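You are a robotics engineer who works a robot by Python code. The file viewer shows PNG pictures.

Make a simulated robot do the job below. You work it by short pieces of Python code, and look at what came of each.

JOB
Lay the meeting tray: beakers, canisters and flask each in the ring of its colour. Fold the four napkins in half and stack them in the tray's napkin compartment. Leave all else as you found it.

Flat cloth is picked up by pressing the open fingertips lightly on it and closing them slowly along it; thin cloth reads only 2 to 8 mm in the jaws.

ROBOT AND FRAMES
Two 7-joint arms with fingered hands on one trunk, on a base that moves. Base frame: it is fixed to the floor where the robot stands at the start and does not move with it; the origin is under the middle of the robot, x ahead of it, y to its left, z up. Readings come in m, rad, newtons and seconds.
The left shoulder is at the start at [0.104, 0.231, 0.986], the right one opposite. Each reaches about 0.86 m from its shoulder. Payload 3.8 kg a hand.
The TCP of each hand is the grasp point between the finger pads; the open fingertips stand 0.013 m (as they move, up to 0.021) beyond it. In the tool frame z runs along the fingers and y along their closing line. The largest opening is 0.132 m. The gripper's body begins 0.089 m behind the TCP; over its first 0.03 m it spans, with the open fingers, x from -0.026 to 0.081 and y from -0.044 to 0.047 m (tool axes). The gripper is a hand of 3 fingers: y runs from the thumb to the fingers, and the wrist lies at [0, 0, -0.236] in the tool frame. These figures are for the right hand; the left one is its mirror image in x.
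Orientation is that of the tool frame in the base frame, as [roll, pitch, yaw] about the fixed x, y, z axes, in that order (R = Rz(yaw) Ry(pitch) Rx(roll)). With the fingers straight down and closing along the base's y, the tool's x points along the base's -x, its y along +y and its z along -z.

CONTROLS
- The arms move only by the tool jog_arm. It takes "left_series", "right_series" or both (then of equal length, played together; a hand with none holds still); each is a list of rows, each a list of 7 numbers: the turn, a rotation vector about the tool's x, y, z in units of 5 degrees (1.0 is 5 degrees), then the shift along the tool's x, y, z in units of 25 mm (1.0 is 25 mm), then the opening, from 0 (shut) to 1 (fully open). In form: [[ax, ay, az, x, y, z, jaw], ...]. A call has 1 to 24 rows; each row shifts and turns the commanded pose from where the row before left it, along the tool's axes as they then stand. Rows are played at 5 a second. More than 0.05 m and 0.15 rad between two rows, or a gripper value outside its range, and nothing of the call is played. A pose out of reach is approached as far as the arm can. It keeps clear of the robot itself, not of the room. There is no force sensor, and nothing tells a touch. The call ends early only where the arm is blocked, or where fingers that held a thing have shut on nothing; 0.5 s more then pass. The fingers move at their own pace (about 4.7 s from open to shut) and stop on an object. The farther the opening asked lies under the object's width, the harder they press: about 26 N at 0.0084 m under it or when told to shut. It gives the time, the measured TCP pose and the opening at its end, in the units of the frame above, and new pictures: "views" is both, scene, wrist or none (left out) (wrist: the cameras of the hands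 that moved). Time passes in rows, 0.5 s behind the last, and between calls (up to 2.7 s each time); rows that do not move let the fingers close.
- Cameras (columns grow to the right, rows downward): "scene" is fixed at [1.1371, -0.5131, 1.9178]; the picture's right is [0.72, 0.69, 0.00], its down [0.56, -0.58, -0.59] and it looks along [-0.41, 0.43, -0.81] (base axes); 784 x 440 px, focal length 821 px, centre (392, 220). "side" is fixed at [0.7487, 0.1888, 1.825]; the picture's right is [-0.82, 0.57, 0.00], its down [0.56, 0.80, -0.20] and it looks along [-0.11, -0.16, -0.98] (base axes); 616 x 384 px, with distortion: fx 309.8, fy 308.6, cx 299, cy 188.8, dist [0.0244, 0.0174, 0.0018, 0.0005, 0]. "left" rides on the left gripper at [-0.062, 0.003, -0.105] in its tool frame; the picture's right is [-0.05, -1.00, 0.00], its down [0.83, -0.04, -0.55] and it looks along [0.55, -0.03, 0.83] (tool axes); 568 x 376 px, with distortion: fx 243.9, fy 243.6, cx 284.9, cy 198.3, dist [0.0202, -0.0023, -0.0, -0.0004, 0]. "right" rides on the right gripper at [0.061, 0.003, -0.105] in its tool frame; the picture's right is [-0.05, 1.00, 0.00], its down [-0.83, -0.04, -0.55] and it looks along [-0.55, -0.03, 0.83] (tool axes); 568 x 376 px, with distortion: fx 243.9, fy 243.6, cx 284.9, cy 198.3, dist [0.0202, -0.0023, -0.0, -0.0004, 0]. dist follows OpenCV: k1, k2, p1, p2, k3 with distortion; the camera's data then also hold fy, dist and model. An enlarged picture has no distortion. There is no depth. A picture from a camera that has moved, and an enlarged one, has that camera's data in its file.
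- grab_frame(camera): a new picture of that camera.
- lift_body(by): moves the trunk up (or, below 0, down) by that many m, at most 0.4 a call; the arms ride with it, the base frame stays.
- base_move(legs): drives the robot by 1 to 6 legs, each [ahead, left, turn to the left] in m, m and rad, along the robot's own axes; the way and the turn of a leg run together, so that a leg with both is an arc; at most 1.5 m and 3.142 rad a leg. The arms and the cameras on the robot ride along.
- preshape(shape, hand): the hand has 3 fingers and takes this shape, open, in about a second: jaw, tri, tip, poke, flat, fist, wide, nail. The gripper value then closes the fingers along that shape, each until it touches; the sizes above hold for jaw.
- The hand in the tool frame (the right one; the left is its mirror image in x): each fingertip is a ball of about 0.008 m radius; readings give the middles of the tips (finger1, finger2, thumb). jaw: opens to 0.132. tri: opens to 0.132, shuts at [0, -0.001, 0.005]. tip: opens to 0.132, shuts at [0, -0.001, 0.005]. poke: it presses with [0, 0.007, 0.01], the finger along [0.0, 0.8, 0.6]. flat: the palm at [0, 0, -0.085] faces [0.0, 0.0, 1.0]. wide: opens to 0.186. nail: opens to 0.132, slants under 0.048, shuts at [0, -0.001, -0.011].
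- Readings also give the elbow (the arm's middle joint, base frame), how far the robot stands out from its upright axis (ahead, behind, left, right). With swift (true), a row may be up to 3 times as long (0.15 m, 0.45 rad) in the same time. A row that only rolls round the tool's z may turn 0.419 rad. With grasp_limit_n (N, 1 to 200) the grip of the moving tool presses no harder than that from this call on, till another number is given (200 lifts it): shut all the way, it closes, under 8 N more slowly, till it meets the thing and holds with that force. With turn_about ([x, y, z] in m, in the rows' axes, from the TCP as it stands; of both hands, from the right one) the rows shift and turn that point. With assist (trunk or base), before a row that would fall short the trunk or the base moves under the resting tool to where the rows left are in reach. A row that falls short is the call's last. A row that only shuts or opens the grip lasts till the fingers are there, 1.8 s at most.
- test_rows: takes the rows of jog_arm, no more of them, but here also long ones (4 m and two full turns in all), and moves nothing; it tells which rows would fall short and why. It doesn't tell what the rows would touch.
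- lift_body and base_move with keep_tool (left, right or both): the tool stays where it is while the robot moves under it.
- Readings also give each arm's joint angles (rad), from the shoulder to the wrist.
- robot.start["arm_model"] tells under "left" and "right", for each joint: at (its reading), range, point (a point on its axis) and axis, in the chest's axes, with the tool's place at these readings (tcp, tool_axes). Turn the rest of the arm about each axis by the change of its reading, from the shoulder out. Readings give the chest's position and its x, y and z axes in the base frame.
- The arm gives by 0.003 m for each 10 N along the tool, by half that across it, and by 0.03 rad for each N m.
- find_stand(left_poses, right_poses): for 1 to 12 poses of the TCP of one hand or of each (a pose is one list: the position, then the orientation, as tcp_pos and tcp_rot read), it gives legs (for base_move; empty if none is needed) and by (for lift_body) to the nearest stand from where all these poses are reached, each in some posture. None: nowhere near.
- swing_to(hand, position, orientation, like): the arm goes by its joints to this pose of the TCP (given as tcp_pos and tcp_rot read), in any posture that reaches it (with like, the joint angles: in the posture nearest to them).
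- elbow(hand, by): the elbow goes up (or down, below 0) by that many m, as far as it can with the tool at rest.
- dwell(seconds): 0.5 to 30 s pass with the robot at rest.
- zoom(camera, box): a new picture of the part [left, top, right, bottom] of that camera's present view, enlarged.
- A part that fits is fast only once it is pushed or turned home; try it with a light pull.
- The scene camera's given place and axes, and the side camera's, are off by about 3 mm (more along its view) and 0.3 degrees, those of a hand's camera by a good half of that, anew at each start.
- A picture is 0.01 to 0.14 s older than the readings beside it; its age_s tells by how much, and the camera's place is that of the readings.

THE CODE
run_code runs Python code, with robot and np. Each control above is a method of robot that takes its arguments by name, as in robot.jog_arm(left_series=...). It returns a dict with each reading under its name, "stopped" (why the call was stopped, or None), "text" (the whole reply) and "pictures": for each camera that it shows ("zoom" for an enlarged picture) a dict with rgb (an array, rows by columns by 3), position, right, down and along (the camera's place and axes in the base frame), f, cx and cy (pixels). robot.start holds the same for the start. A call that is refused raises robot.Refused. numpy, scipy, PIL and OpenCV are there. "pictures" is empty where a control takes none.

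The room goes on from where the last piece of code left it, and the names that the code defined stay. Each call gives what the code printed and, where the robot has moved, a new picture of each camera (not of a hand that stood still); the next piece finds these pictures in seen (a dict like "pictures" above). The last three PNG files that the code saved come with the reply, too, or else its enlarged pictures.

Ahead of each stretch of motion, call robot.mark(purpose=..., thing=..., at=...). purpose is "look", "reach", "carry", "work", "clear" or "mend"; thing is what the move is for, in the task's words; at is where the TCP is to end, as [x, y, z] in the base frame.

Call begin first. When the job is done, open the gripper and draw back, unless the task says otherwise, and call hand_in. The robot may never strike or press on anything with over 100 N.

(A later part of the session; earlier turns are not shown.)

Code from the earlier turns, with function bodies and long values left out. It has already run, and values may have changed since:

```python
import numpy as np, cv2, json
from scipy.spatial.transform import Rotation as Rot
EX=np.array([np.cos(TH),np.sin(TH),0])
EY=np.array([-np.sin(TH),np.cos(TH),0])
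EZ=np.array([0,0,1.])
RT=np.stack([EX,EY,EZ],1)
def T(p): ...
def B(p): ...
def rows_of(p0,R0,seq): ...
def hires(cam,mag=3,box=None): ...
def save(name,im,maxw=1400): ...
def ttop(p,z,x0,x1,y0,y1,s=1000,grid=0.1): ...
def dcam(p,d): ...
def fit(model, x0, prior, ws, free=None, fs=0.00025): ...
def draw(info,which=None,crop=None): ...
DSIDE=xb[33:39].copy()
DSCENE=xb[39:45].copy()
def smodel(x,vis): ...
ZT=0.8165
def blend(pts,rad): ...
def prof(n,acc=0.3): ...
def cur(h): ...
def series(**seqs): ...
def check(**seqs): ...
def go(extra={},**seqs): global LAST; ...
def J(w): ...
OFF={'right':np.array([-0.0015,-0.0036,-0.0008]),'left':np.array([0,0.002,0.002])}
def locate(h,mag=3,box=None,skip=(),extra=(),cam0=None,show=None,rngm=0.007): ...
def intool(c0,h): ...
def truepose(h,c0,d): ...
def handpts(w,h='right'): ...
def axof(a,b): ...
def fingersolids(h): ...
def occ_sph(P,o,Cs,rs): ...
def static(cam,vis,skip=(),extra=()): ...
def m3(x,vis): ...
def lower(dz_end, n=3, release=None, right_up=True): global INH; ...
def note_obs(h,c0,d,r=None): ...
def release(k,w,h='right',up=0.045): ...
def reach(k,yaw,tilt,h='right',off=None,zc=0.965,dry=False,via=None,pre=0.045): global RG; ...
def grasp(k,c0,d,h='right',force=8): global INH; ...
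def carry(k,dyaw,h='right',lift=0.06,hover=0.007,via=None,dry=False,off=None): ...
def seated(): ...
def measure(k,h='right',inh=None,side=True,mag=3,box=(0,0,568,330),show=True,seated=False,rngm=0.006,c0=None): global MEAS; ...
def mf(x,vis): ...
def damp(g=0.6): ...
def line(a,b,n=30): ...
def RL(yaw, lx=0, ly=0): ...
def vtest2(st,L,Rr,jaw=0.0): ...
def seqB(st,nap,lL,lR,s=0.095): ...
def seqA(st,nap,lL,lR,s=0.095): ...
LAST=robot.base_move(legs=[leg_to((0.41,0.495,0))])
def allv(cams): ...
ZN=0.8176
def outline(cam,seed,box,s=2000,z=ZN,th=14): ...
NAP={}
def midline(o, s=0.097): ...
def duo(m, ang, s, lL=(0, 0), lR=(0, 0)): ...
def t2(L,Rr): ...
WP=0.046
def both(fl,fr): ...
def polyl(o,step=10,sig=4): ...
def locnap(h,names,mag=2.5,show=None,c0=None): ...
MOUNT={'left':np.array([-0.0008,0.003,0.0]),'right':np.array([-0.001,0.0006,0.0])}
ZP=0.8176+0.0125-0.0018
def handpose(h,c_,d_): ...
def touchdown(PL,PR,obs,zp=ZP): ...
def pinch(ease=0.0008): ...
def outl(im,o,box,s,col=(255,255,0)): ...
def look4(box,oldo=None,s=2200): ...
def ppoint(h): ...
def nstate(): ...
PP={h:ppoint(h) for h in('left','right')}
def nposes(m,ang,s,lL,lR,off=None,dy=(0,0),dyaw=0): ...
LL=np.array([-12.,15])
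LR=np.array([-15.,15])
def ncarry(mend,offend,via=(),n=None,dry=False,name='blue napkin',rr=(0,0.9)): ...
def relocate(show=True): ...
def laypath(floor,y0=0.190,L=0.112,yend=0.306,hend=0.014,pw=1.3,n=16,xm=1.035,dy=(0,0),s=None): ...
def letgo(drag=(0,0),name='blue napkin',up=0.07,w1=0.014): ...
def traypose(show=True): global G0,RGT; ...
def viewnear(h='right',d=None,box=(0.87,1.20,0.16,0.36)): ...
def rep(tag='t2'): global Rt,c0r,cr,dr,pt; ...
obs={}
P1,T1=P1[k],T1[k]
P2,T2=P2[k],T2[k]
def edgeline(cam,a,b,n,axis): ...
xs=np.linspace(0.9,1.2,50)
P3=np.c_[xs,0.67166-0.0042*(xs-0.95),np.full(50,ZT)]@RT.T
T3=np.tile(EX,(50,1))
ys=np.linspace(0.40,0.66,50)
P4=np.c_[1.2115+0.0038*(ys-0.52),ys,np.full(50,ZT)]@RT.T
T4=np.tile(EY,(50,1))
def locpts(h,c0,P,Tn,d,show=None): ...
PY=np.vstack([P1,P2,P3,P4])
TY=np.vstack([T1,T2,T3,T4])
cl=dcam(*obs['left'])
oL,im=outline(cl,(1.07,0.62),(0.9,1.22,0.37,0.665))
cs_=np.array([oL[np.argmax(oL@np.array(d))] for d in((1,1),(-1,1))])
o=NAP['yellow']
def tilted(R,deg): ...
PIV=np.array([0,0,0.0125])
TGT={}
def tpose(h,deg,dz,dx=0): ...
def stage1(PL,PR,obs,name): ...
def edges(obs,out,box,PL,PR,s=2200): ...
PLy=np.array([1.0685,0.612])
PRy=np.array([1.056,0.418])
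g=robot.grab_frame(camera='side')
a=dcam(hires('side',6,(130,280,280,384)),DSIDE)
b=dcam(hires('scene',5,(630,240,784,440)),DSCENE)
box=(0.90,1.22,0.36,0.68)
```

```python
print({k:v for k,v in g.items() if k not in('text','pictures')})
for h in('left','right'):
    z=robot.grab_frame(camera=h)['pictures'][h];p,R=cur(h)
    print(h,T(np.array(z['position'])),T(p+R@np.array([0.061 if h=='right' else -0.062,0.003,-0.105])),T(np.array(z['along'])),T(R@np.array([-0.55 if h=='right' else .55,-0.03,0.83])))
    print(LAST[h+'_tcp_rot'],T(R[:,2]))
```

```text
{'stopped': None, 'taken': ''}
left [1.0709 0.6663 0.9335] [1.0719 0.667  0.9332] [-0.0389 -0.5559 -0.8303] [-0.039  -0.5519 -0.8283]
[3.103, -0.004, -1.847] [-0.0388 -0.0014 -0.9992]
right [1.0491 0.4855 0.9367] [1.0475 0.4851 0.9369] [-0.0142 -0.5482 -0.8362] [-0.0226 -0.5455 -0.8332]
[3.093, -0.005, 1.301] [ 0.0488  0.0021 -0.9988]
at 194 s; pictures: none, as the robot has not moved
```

```python
CMD={h:tpose(h,3.6,-0.0037) for h in('left','right')}
def go2(extra={},**seqs):
    global LAST
    kw={h+'_series':rows_of(*CMD[h],s) for h,s in seqs.items()}
    LAST=robot.jog_arm(**kw,**extra)
    if LAST['stopped']: print('STOPPED',LAST['stopped'],LAST['text'][:600])
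    for h,s in seqs.items():
        CMD[h]=s[-1][:2];p,R=cur(h);print(h,len(s),'rows; at',T(p),'err mm',(T(p-s[-1][0])*1000).round(1),'rot err deg',np.degrees(T(Rot.from_matrix(R@s[-1][1].T).as_rotvec())).round(2),'open',LAST[h+'_opening'],LAST[h+'_fingertips'])
DX={'left':-0.005,'right':0.009};W2={'left':0.0415,'right':0.040};sq={}
for h in DX:
    W=W2[h];D=DX[h]
    sq[h]=[tpose(h,t,dz,D*f)+(J(w),) for t,dz,f,w in((3.0,0.0005,0.3,0.0325),(2.2,0.0015,0.7,0.0365),(1.8,0.0018,1,W),(1.0,0.001,1,W),(0.2,0,1,W),(0.4,-0.0012,0.95,W-0.004),(0.6,-0.0023,0.85,W-0.008),(0.8,-0.0023,0.75,W-0.012))]
robot.mark(purpose='mend',thing='yellow napkin',at=sq['right'][-1][0].tolist())
go2(**sq)
edges(obs,[NAP['yellow'],oL],(0.92,1.21),PLy,PRy,3200)
```

```text
left 8 rows; at [1.0573 0.6055 0.8273] err mm [-3.1 -0.3  4.3] rot err deg [-0.21  0.01 -0.14] open 0.0259 [[-0.0122, 0.0164, 0.0029], [0.0115, 0.0213, 0.0039], [0.0001, -0.0138, 0.0008]]
right 8 rows; at [1.0548 0.4239 0.8306] err mm [-1.8 -0.2  3.7] rot err deg [-0.17  0.28 -0.22] open 0.033 [[0.0127, 0.0182, 0.0032], [-0.0117, 0.0182, 0.0034], [-0.0002, -0.0256, 0.0023]]
at 197 s; pictures: scene, right, left, side, h_left.png, h_right.png, t1.png
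```

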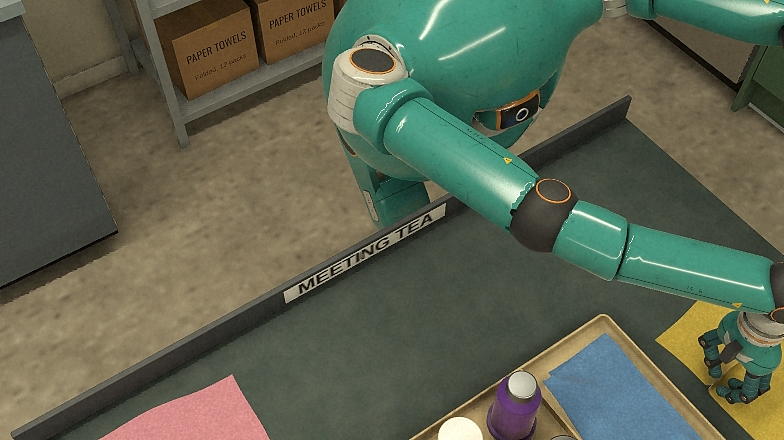

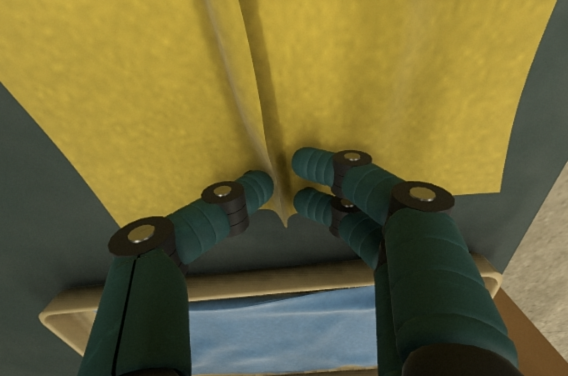

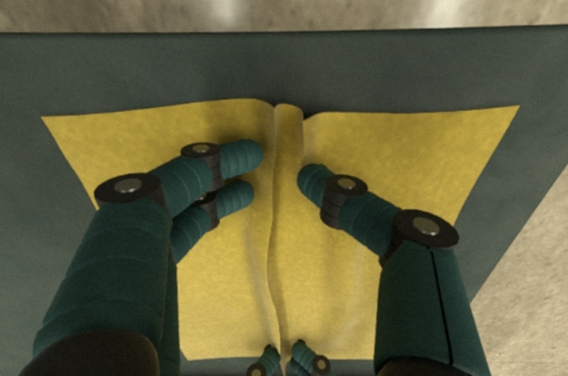

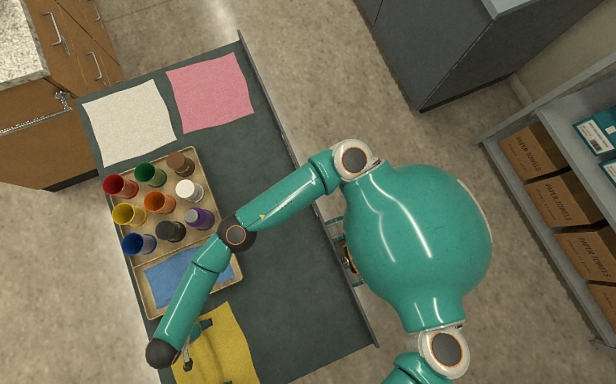

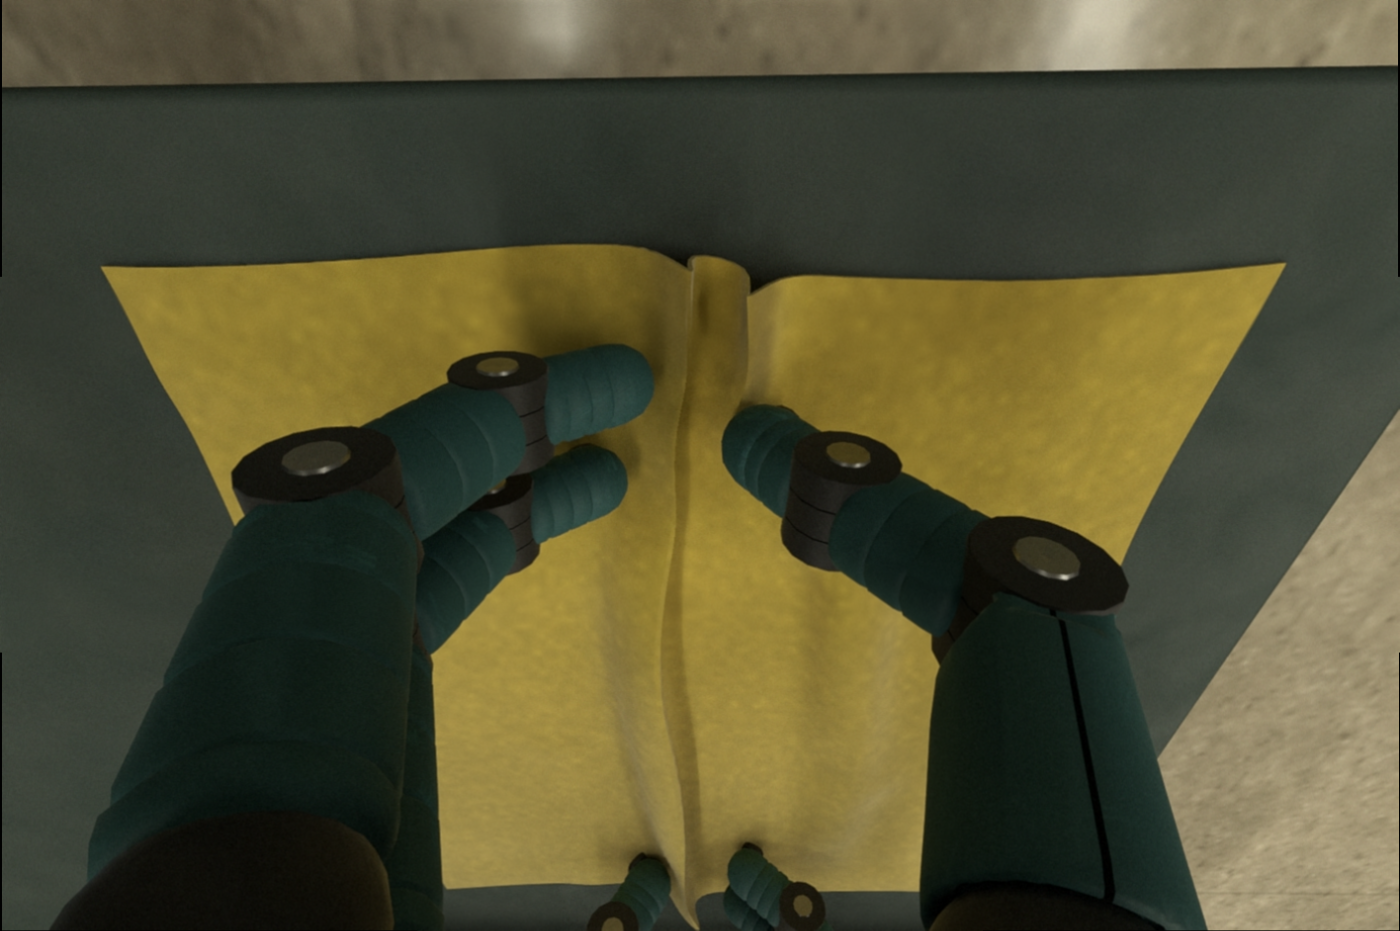

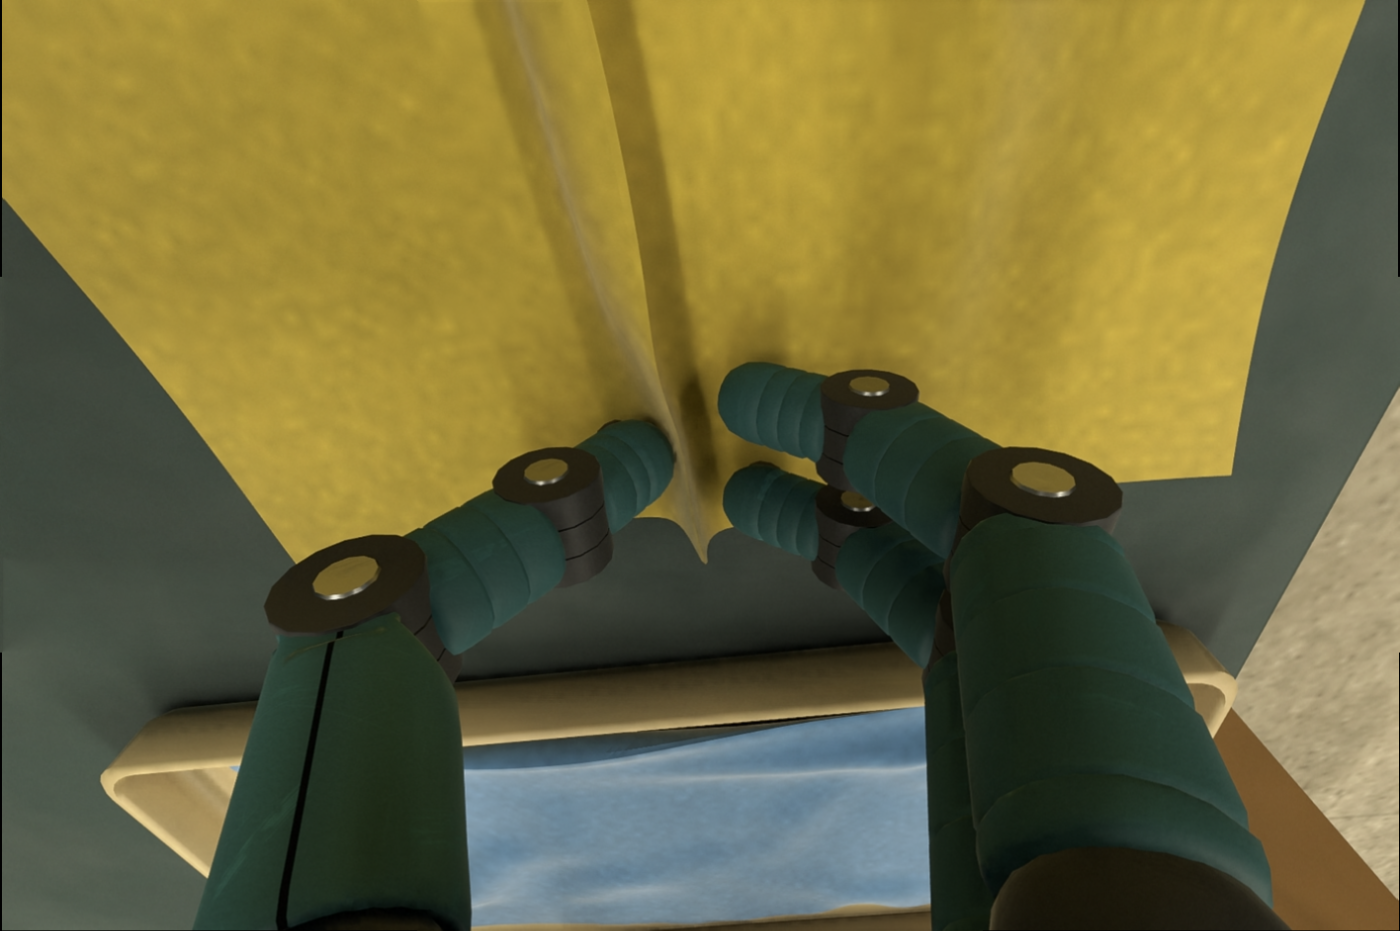

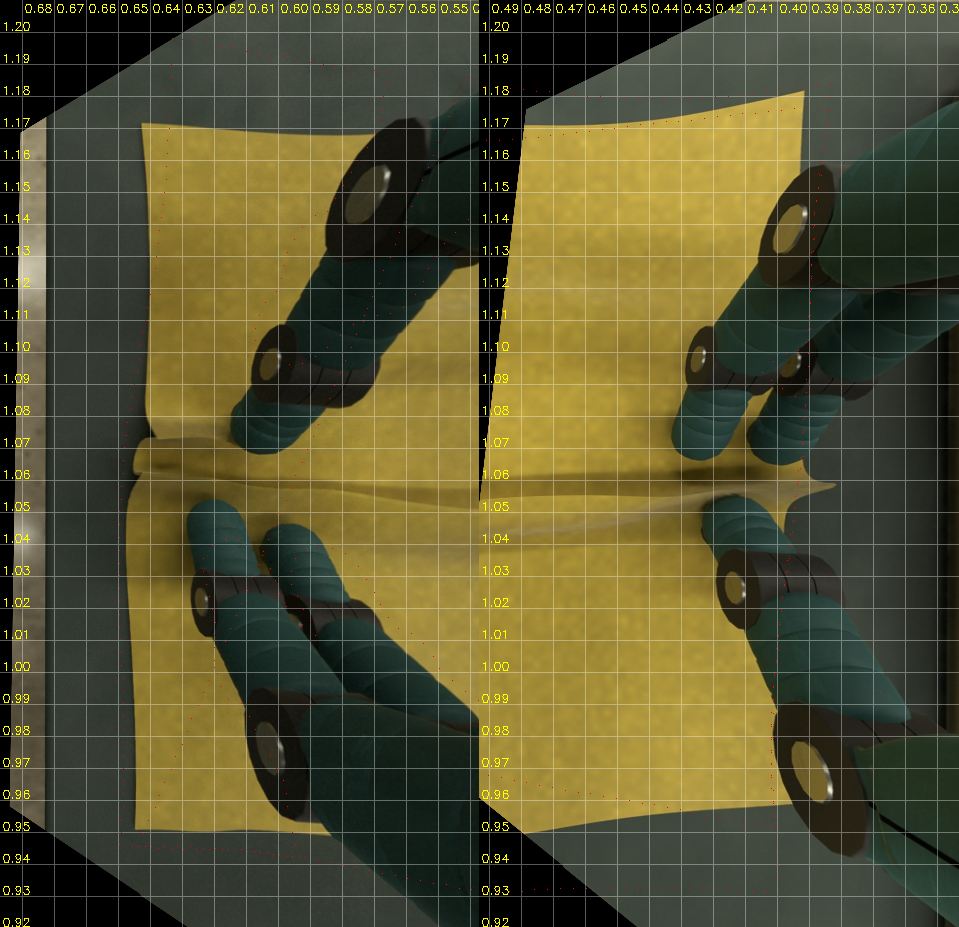

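```python
Rr=[(3.0,0.0005,0.008,0.028),(3.5,0.002,0.0115,0.032),(3.0,0.0022,0.0145,0.032),(1.0,0.0012,0.0145,0.032),(-0.7,0,0.0145,0.032),(-0.7,-0.0012,0.013,0.028),(-0.5,-0.0023,0.011,0.024),(-0.3,-0.003,0.009,0.020),(0,-0.003,0.007,0.015),(0.1,-0.0028,0.006,0.010),(0.2,-0.0025,0.0055,0),(0.2,-0.0025,0.0055,0)]
Ll=[(0.8,-0.0023,-0.00375,0.0295)]*5+[(0.8,-0.0024,-0.0035,0.0255),(0.8,-0.0026,-0.003,0.0215),(0.8,-0.0028,-0.0025,0.0175),(0.8,-0.0028,-0.002,0.0135),(0.8,-0.0026,-0.0015,0.009),(0.8,-0.0024,-0.001,0),(0.8,-0.0024,-0.001,0)]
sq={h:[tpose(h,t,dz,dx)+(J(w),) for t,dz,dx,w in X] for h,X in(('left',Ll),('right',Rr))}
robot.mark(purpose='reach',thing='yellow napkin',at=sq['right'][-1][0].tolist())
go2(**sq)
edges(obs,[NAP['yellow'],oL],(0.92,1.21),PLy,PRy,3200)
```

```text
left 12 rows; at [1.0613 0.6052 0.8268] err mm [-1.9 -0.6  3.9] rot err deg [-0.21  0.01 -0.14] open 0.0103 [[-0.0122, 0.008, 0.0032], [0.0116, 0.0123, 0.0029], [-0.0004, -0.0032, 0.0001]]
right 12 rows; at [1.0567 0.4234 0.8301] err mm [ 1.1 -0.7  3.4] rot err deg [ 0.09 -0.11 -0.16] open 0.0085 [[0.012, 0.0067, 0.0031], [-0.0122, 0.0091, 0.003], [-0.0006, -0.0059, 0.001]]
at 200 s; pictures: scene, right, left, side, h_left.png, h_right.png, t1.png
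```

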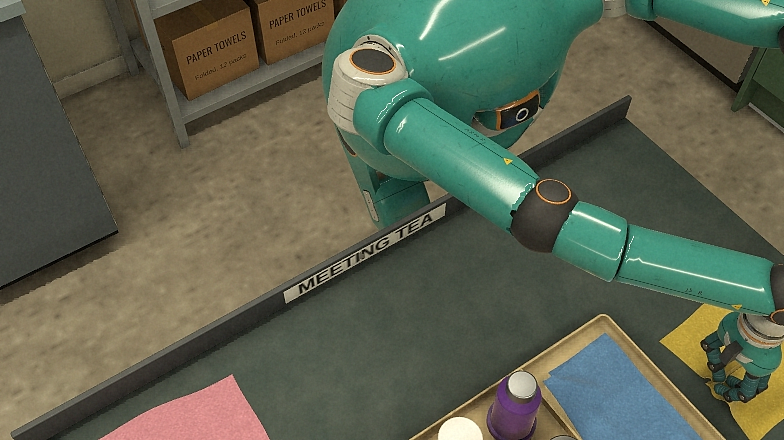

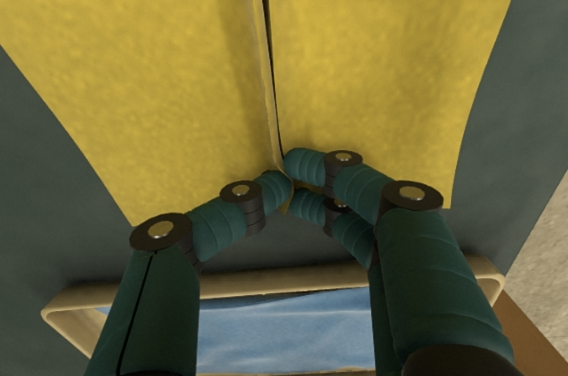

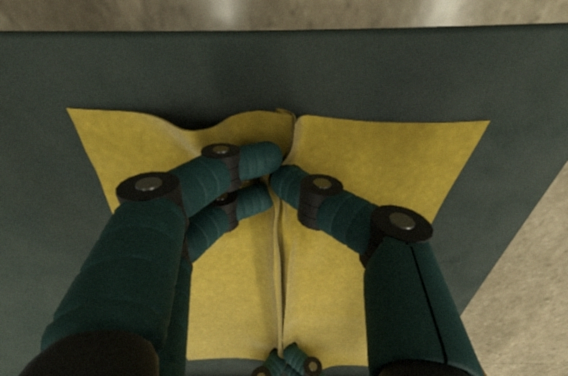

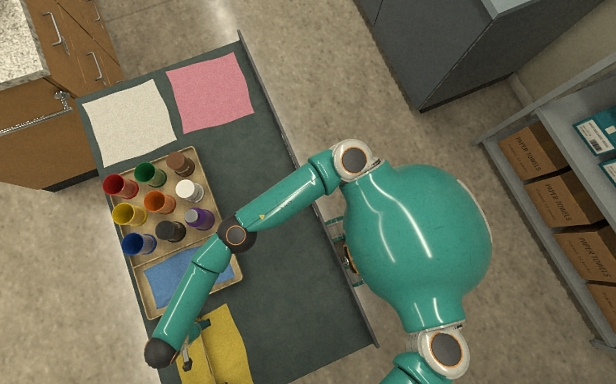

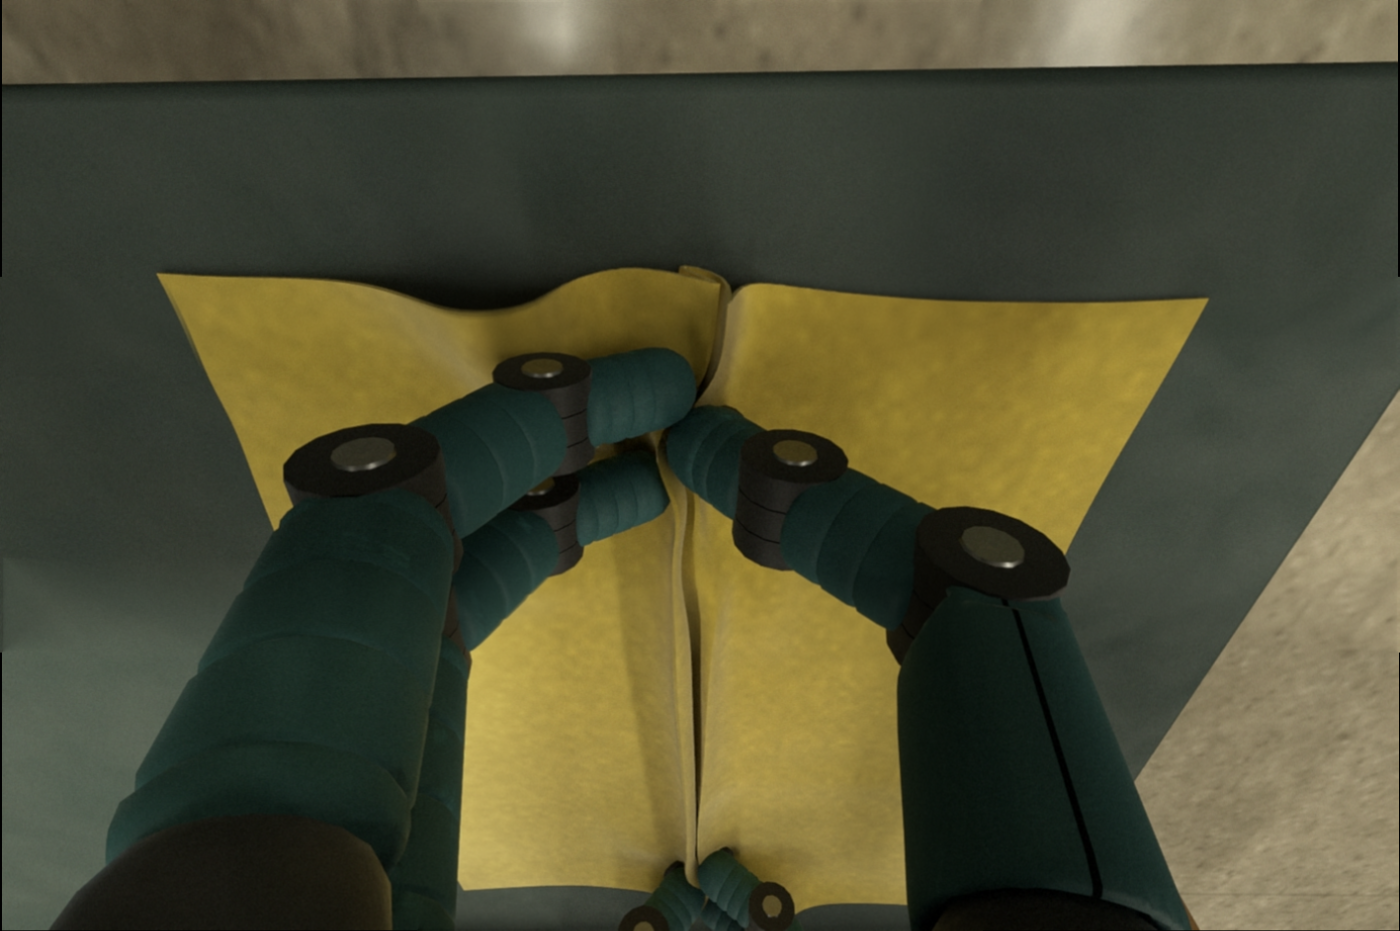

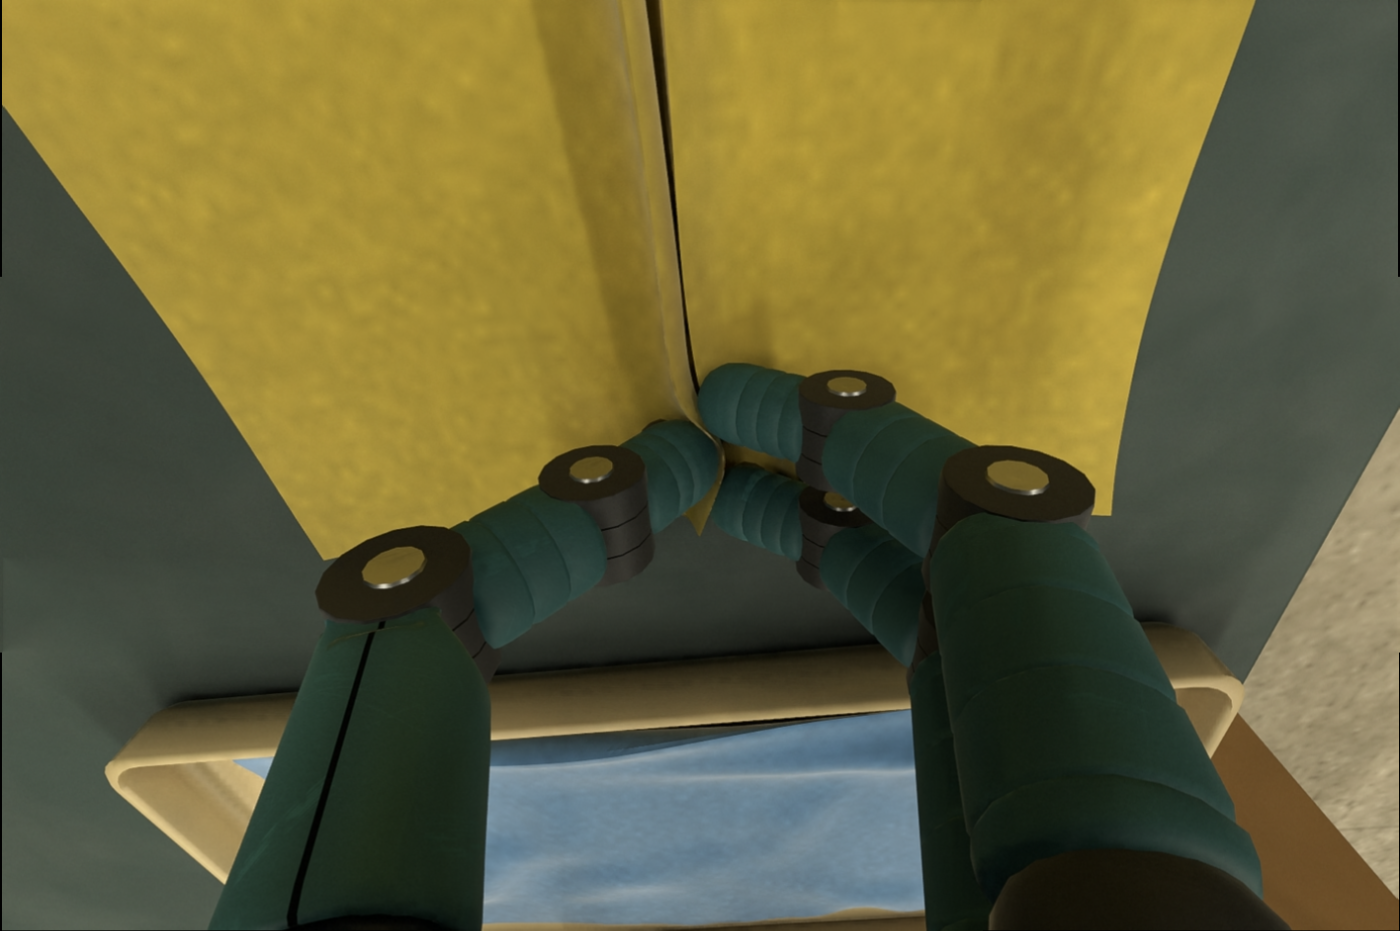

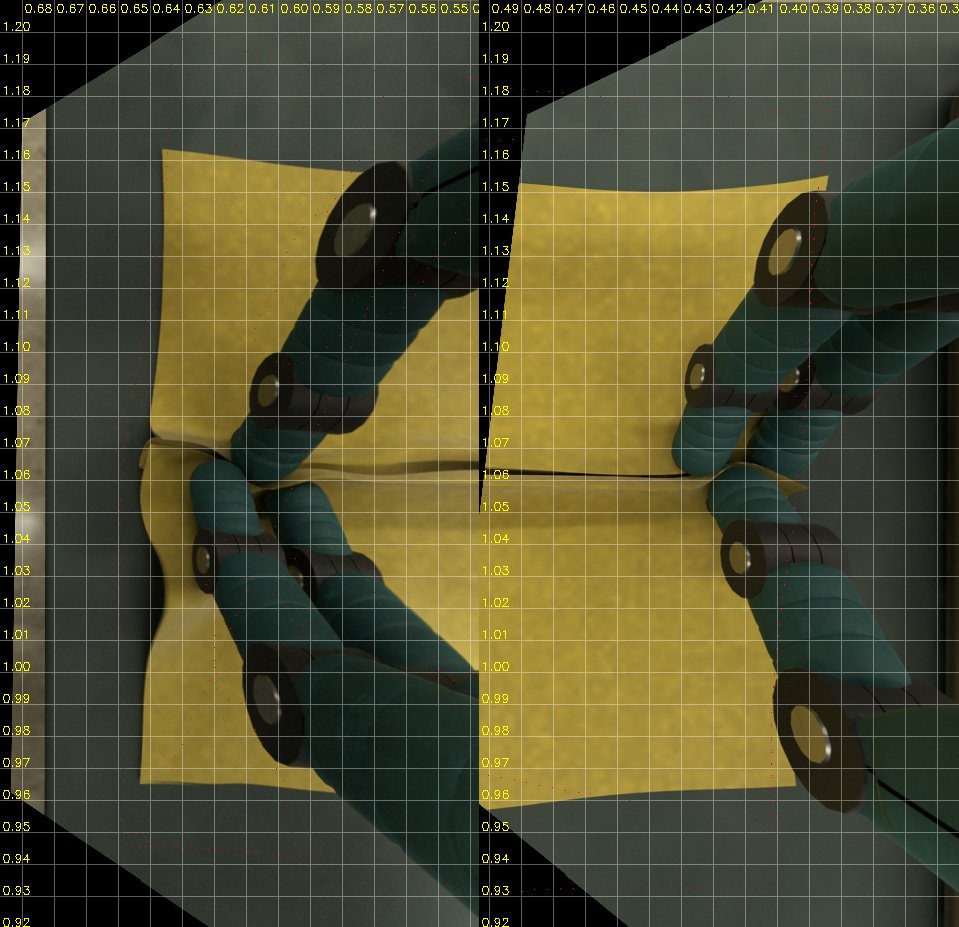

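```python
def lift(name,H=0.155,n=10):
    global PP
    sq={}
    for h in('left','right'):
        p,R=CMD[h];sq[h]=[(p+EZ*(H+0.003)*s,R,0) for s in prof(n,0.45)]
    robot.mark(purpose='work',thing=name,at=sq['right'][-1][0].tolist());go2(**sq)
    PP={h:ppoint(h) for h in sq};print(PP,nstate())
lift('yellow napkin')
save('t1',np.hstack([hires('left',1.25)['rgb'][:460],hires('right',1.25)['rgb'][:460]]))
save('t2',hires('scene',4,(588,200,784,440)))
```

```text
left 10 rows; at [1.0623 0.6057 0.9807] err mm [-0.9 -0.1 -0.2] rot err deg [-0.04 -0.12 -0.19] open 0.0 [[-0.0122, 0.0026, 0.0039], [0.0116, 0.0085, 0.0052], [0.0003, -0.0014, 0.0024]]
right 10 rows; at [1.0543 0.4242 0.9848] err mm [-1.3  0.1  0.1] rot err deg [-0.21 -0.32 -0.11] open 0.0069 [[0.012, 0.0067, 0.0031], [-0.0119, 0.0065, 0.0031], [-0.0006, -0.0059, 0.001]]
{'left': array([0.    , 0.0021, 0.008 ]), 'right': array([0.    , 0.0004, 0.008 ])} (array([1.0626, 0.5151, 0.9758]), np.float64(88.82239596124609), np.float64(0.09702513782015956))
at 204 s; pictures: scene, right, left, side, t1.png, t2.png
```

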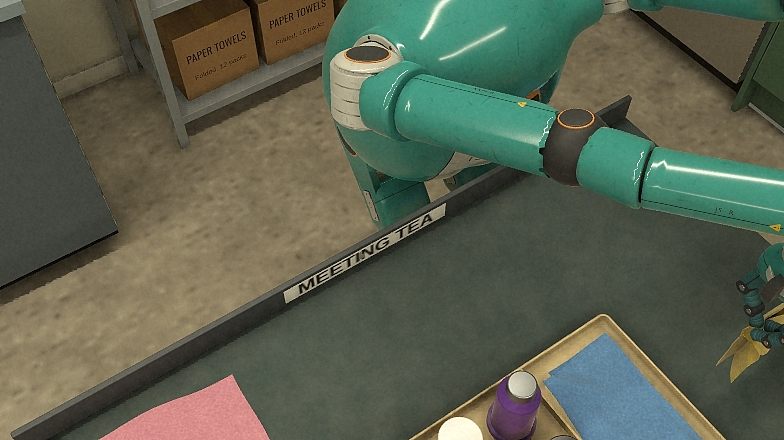

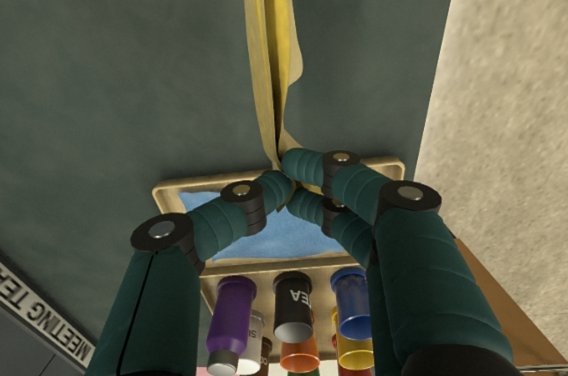

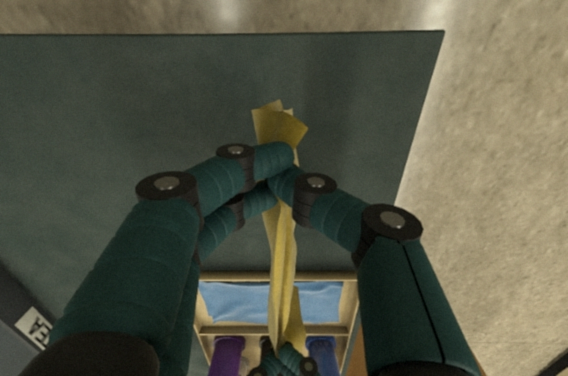

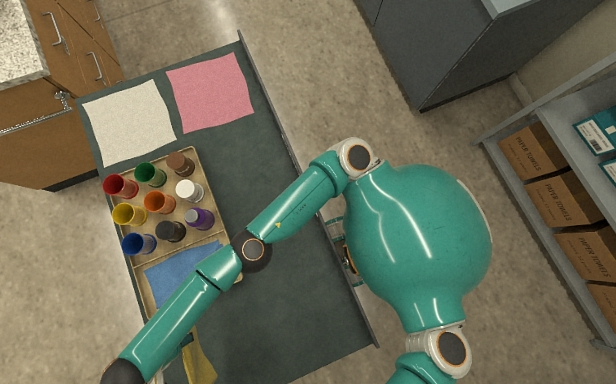

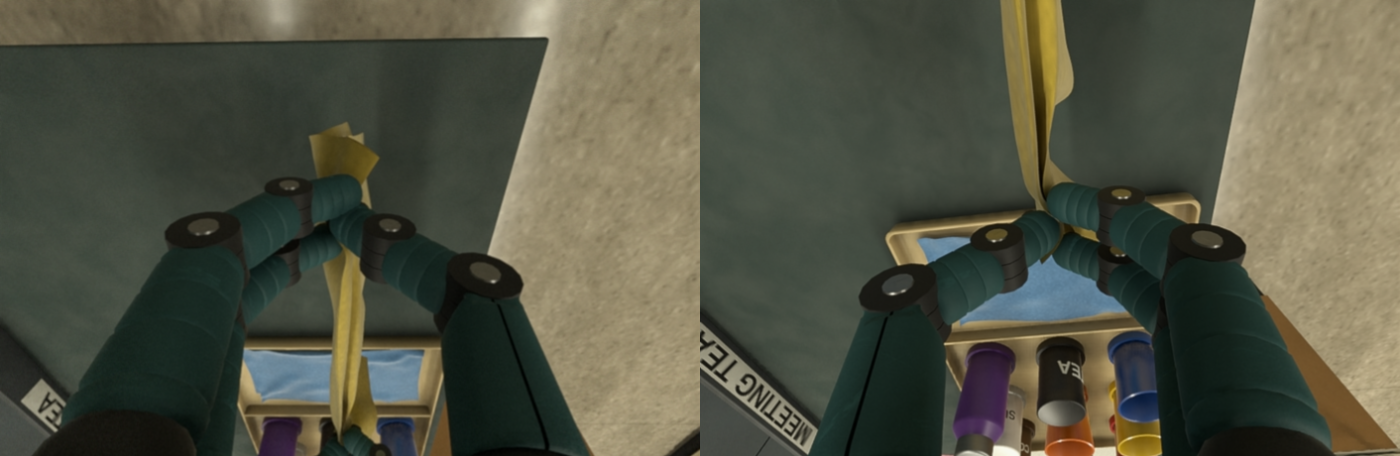

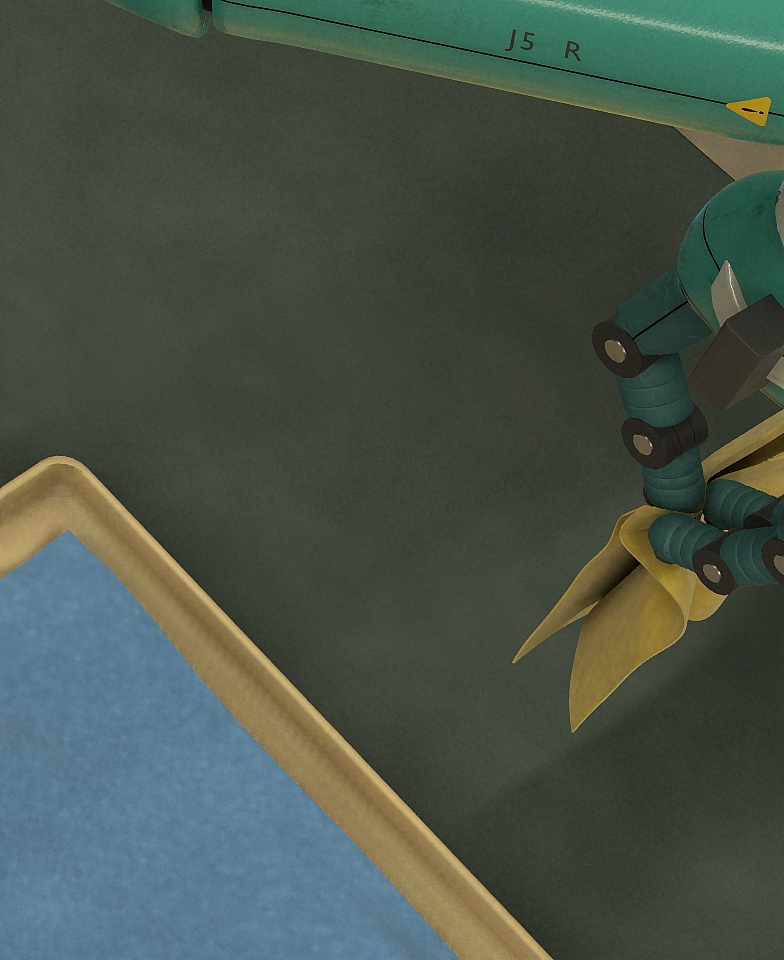

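```python
print(LL,LR)
offend={'left':B([.005,.006,.002]),'right':B([.001,-.008,0])}
ok=ncarry(mend=[1.035,0.208,0.965],offend=offend,n=18,name='yellow napkin')
if ok:
    out=relocate()
    save('t1',hires('scene',3,(523,240,784,440)))
```

```text
[-12.  15.] [-15.  15.]
right hand would fall short: row 8, 9, 10, 11 (row 8: the arm is stretched; short by 0.005 m and 0.035 rad; another posture of the arm reaches the last pose; with assist the robot looks for a place from which the rows are in reach) (np.float64(0.03913488747470488), 'purple') max step 0.03770283836651691 0.16877879737169232
at 204 s; pictures: scene, side
```

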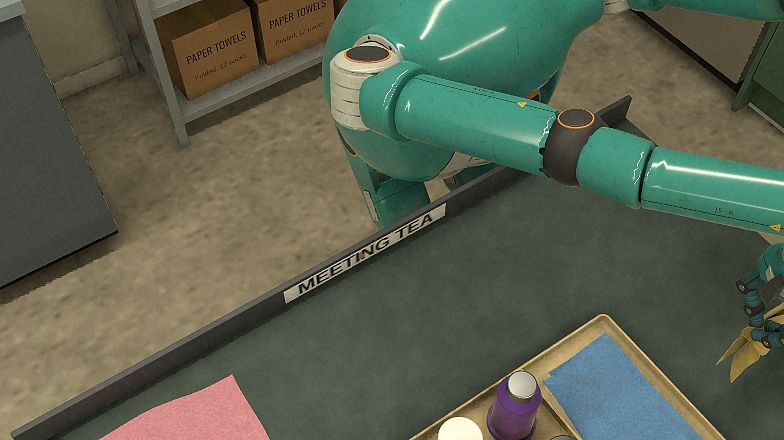

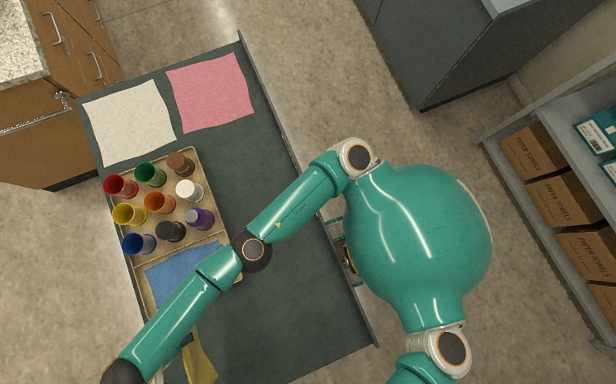

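```python
for vx in(1.02,1.005,0.99):
    ok=ncarry(mend=[1.035,0.208,0.965],offend=offend,via=[[vx,0.39,0.972]],n=21,name='yellow napkin')
    if ok: break
if ok:
    out=relocate()
    save('t1',hires('scene',3,(523,240,784,440)))
```

```text
every row is in reach (np.float64(0.03913488747470488), 'purple') max step 0.03225916367450951 0.14470713704627397
left 21 rows; at [0.9326 0.2069 0.9706] err mm [1.1 0.9 0.6] deg 0.27 open 0.0 q [2.637, 0.297, -1.831, 1.138, -0.944, 1.052, 2.827] elbow [0.76 0.53 1.24]
right 21 rows; at [1.1299 0.2167 0.9726] err mm [ 0.9 -1.   0. ] deg 0.58 open 0.0034 q [2.265, 0.712, -1.553, 0.805, 1.524, -1.578, -1.023] elbow [0.81 0.14 1.16]
cam left shift(table) mm [5.1  6.84 3.04] rot mrad [11.8 -7.7  2. ] n 404 med 0.152 in 0.8
cam right shift(table) mm [-0.67 -7.58  0.94] rot mrad [-1.7  0.7 -5. ] n 237 med 0.163 in 0.81
OFF {'right': array([ 0.1, -7.5,  1. ]), 'left': array([5. , 5.1, 4. ])} (array([1.0356, 0.2077, 0.9668]), np.float64(179.83707282096495), np.float64(0.09646826488753359))
at 210 s; pictures: scene, right, left, side, loc_left.png, loc_right.png, t1.png
```

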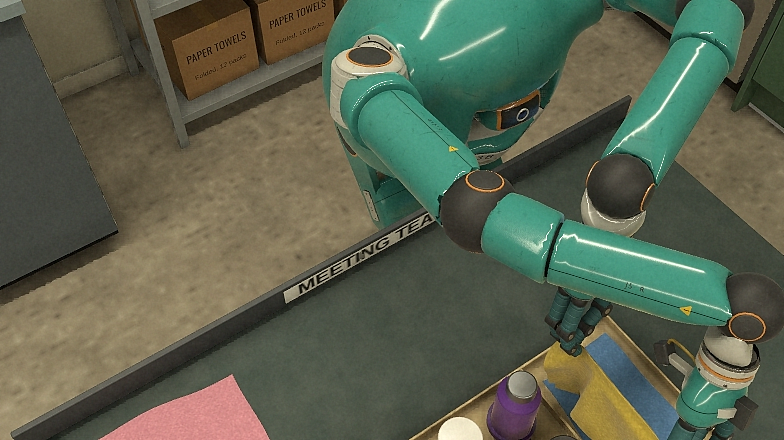

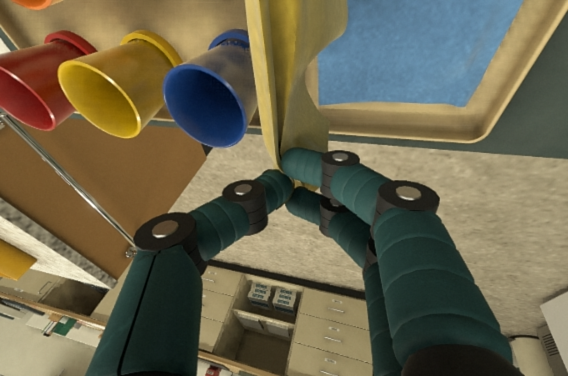

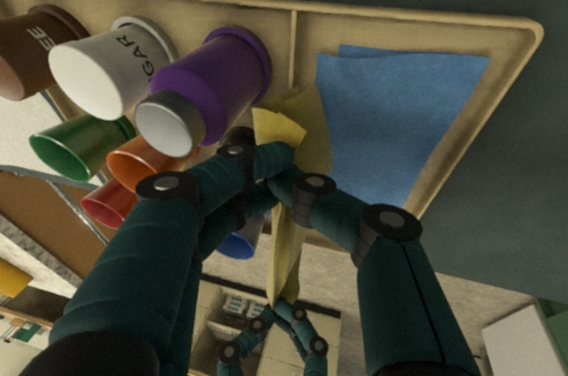

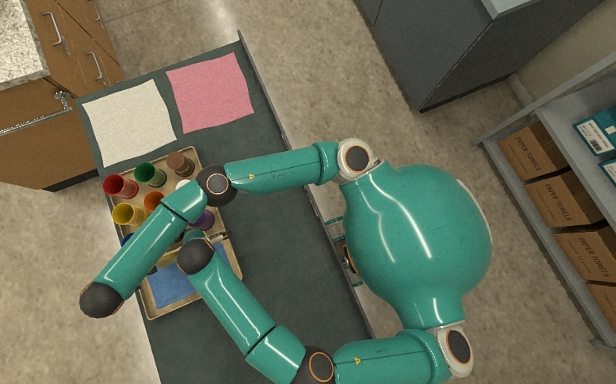

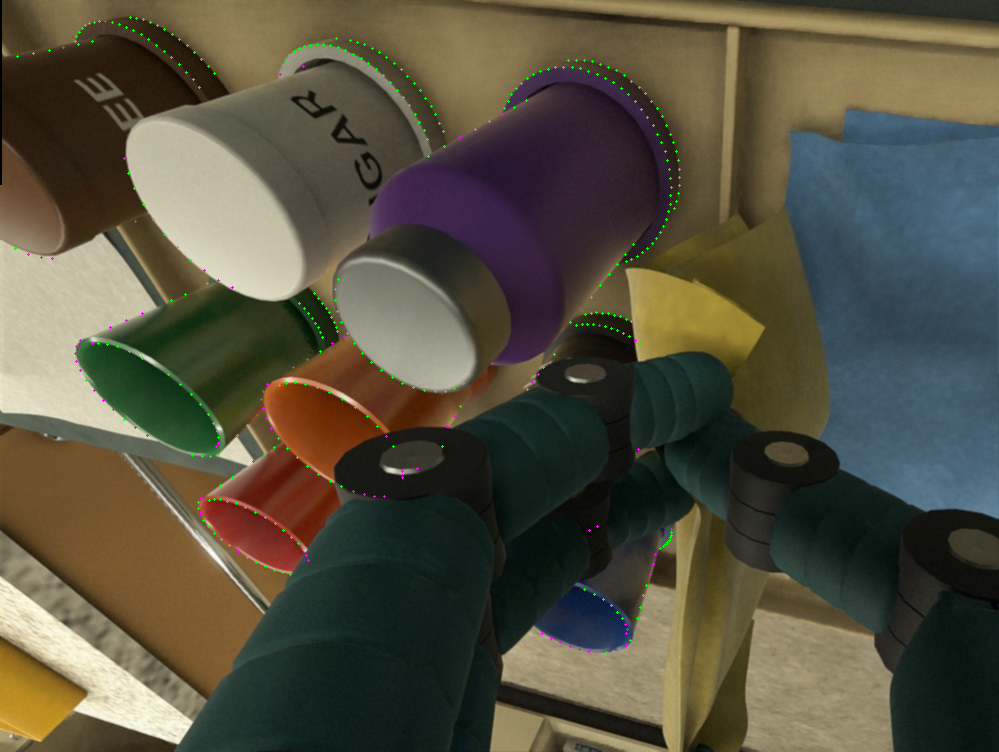

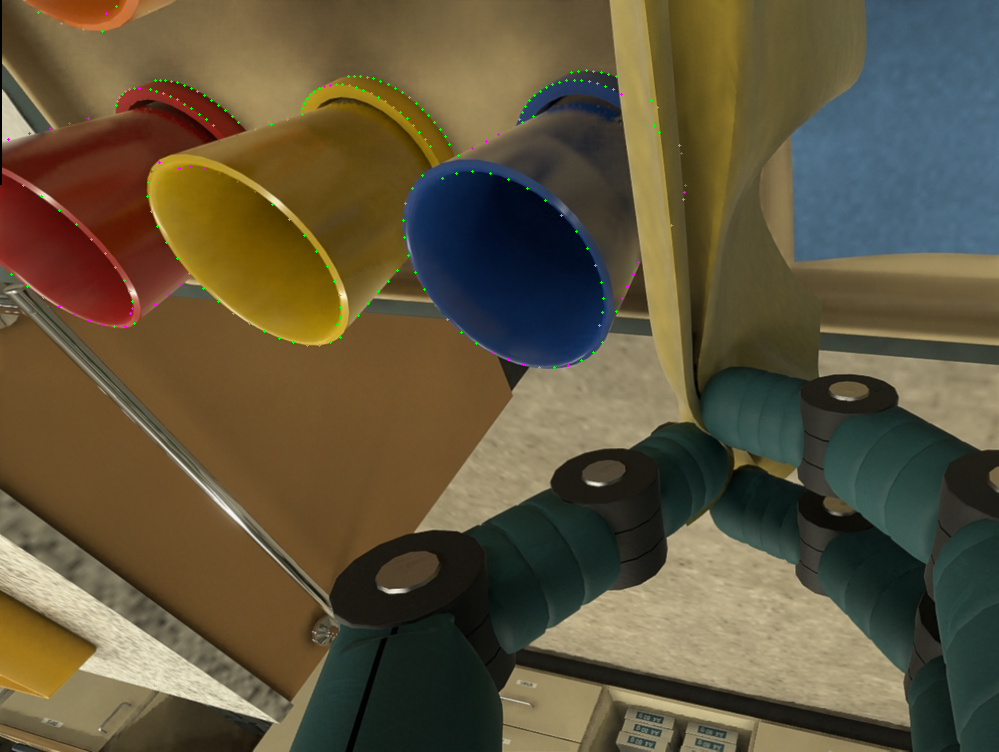

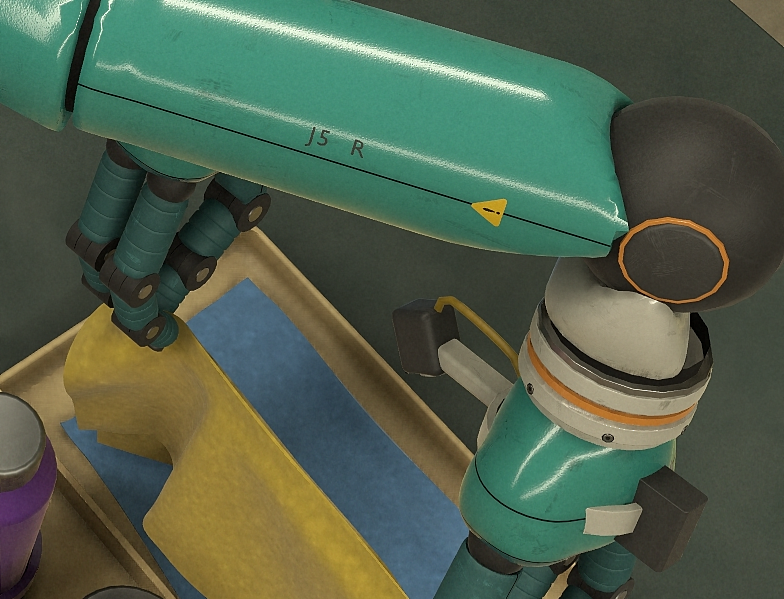

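```python
sl,sr,ok=laypath(0.8245,y0=0.192,L=0.110,yend=0.306,hend=0.017,s=0.097,n=17)
if ok:
    go(left=sl,right=sr);print(nstate())
    out=relocate(False)
    save('t1',np.hstack([hires('left',1.25)['rgb'][:460],hires('right',1.25)['rgb'][:460]]))
    save('t2',hires('scene',3,(523,290,784,440)))
    box=(0.87,1.20,0.16,0.36);save('t3',np.hstack([ttop(x,0.826,*box,2300,0.02) for x in(dcam(hires('scene',5,(520,300,740,440)),DSCENE),dcam(hires('left',2.5),out['left'][2]),dcam(hires('right',2.5),out['right'][2]))]))
```

```text
every row is in reach (np.float64(0.020266596176925673), 'purple')
left 17 rows; at [0.9323 0.305  0.8452] err mm [0.8 0.1 0.7] deg 0.21 open 0.0 q [2.55, 0.492, -2.059, 1.583, -1.148, 0.674, 2.979] elbow [0.79 0.6  1.22]
right 17 rows; at [1.1305 0.3159 0.8484] err mm [0.7 0.7 0.3] deg 0.12 open 0.0035 q [2.119, 0.435, -1.574, 0.661, 1.463, -1.438, -0.869] elbow [0.82 0.22 1.09]
(array([1.0357, 0.3063, 0.842 ]), np.float64(180.1776563824505), np.float64(0.09693258894495319))
cam left shift(table) mm [ 6.66 10.08  2.48] rot mrad [ 9.8 -2.9  0.2] n 152 med 0.106 in 0.89
cam right shift(table) mm [ 2.07 -9.71 -0.09] rot mrad [ 1.3 -0.5  1.1] n 72 med 0.126 in 0.81
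OFF {'right': array([ 3.1, -8.9,  0. ]), 'left': array([6.1, 8. , 3.1])} (array([1.0378, 0.3071, 0.8411]), np.float64(178.92354170957026), np.float64(0.09790575285880262))
at 214 s; pictures: scene, right, left, side, t1.png, t2.png, t3.png
```

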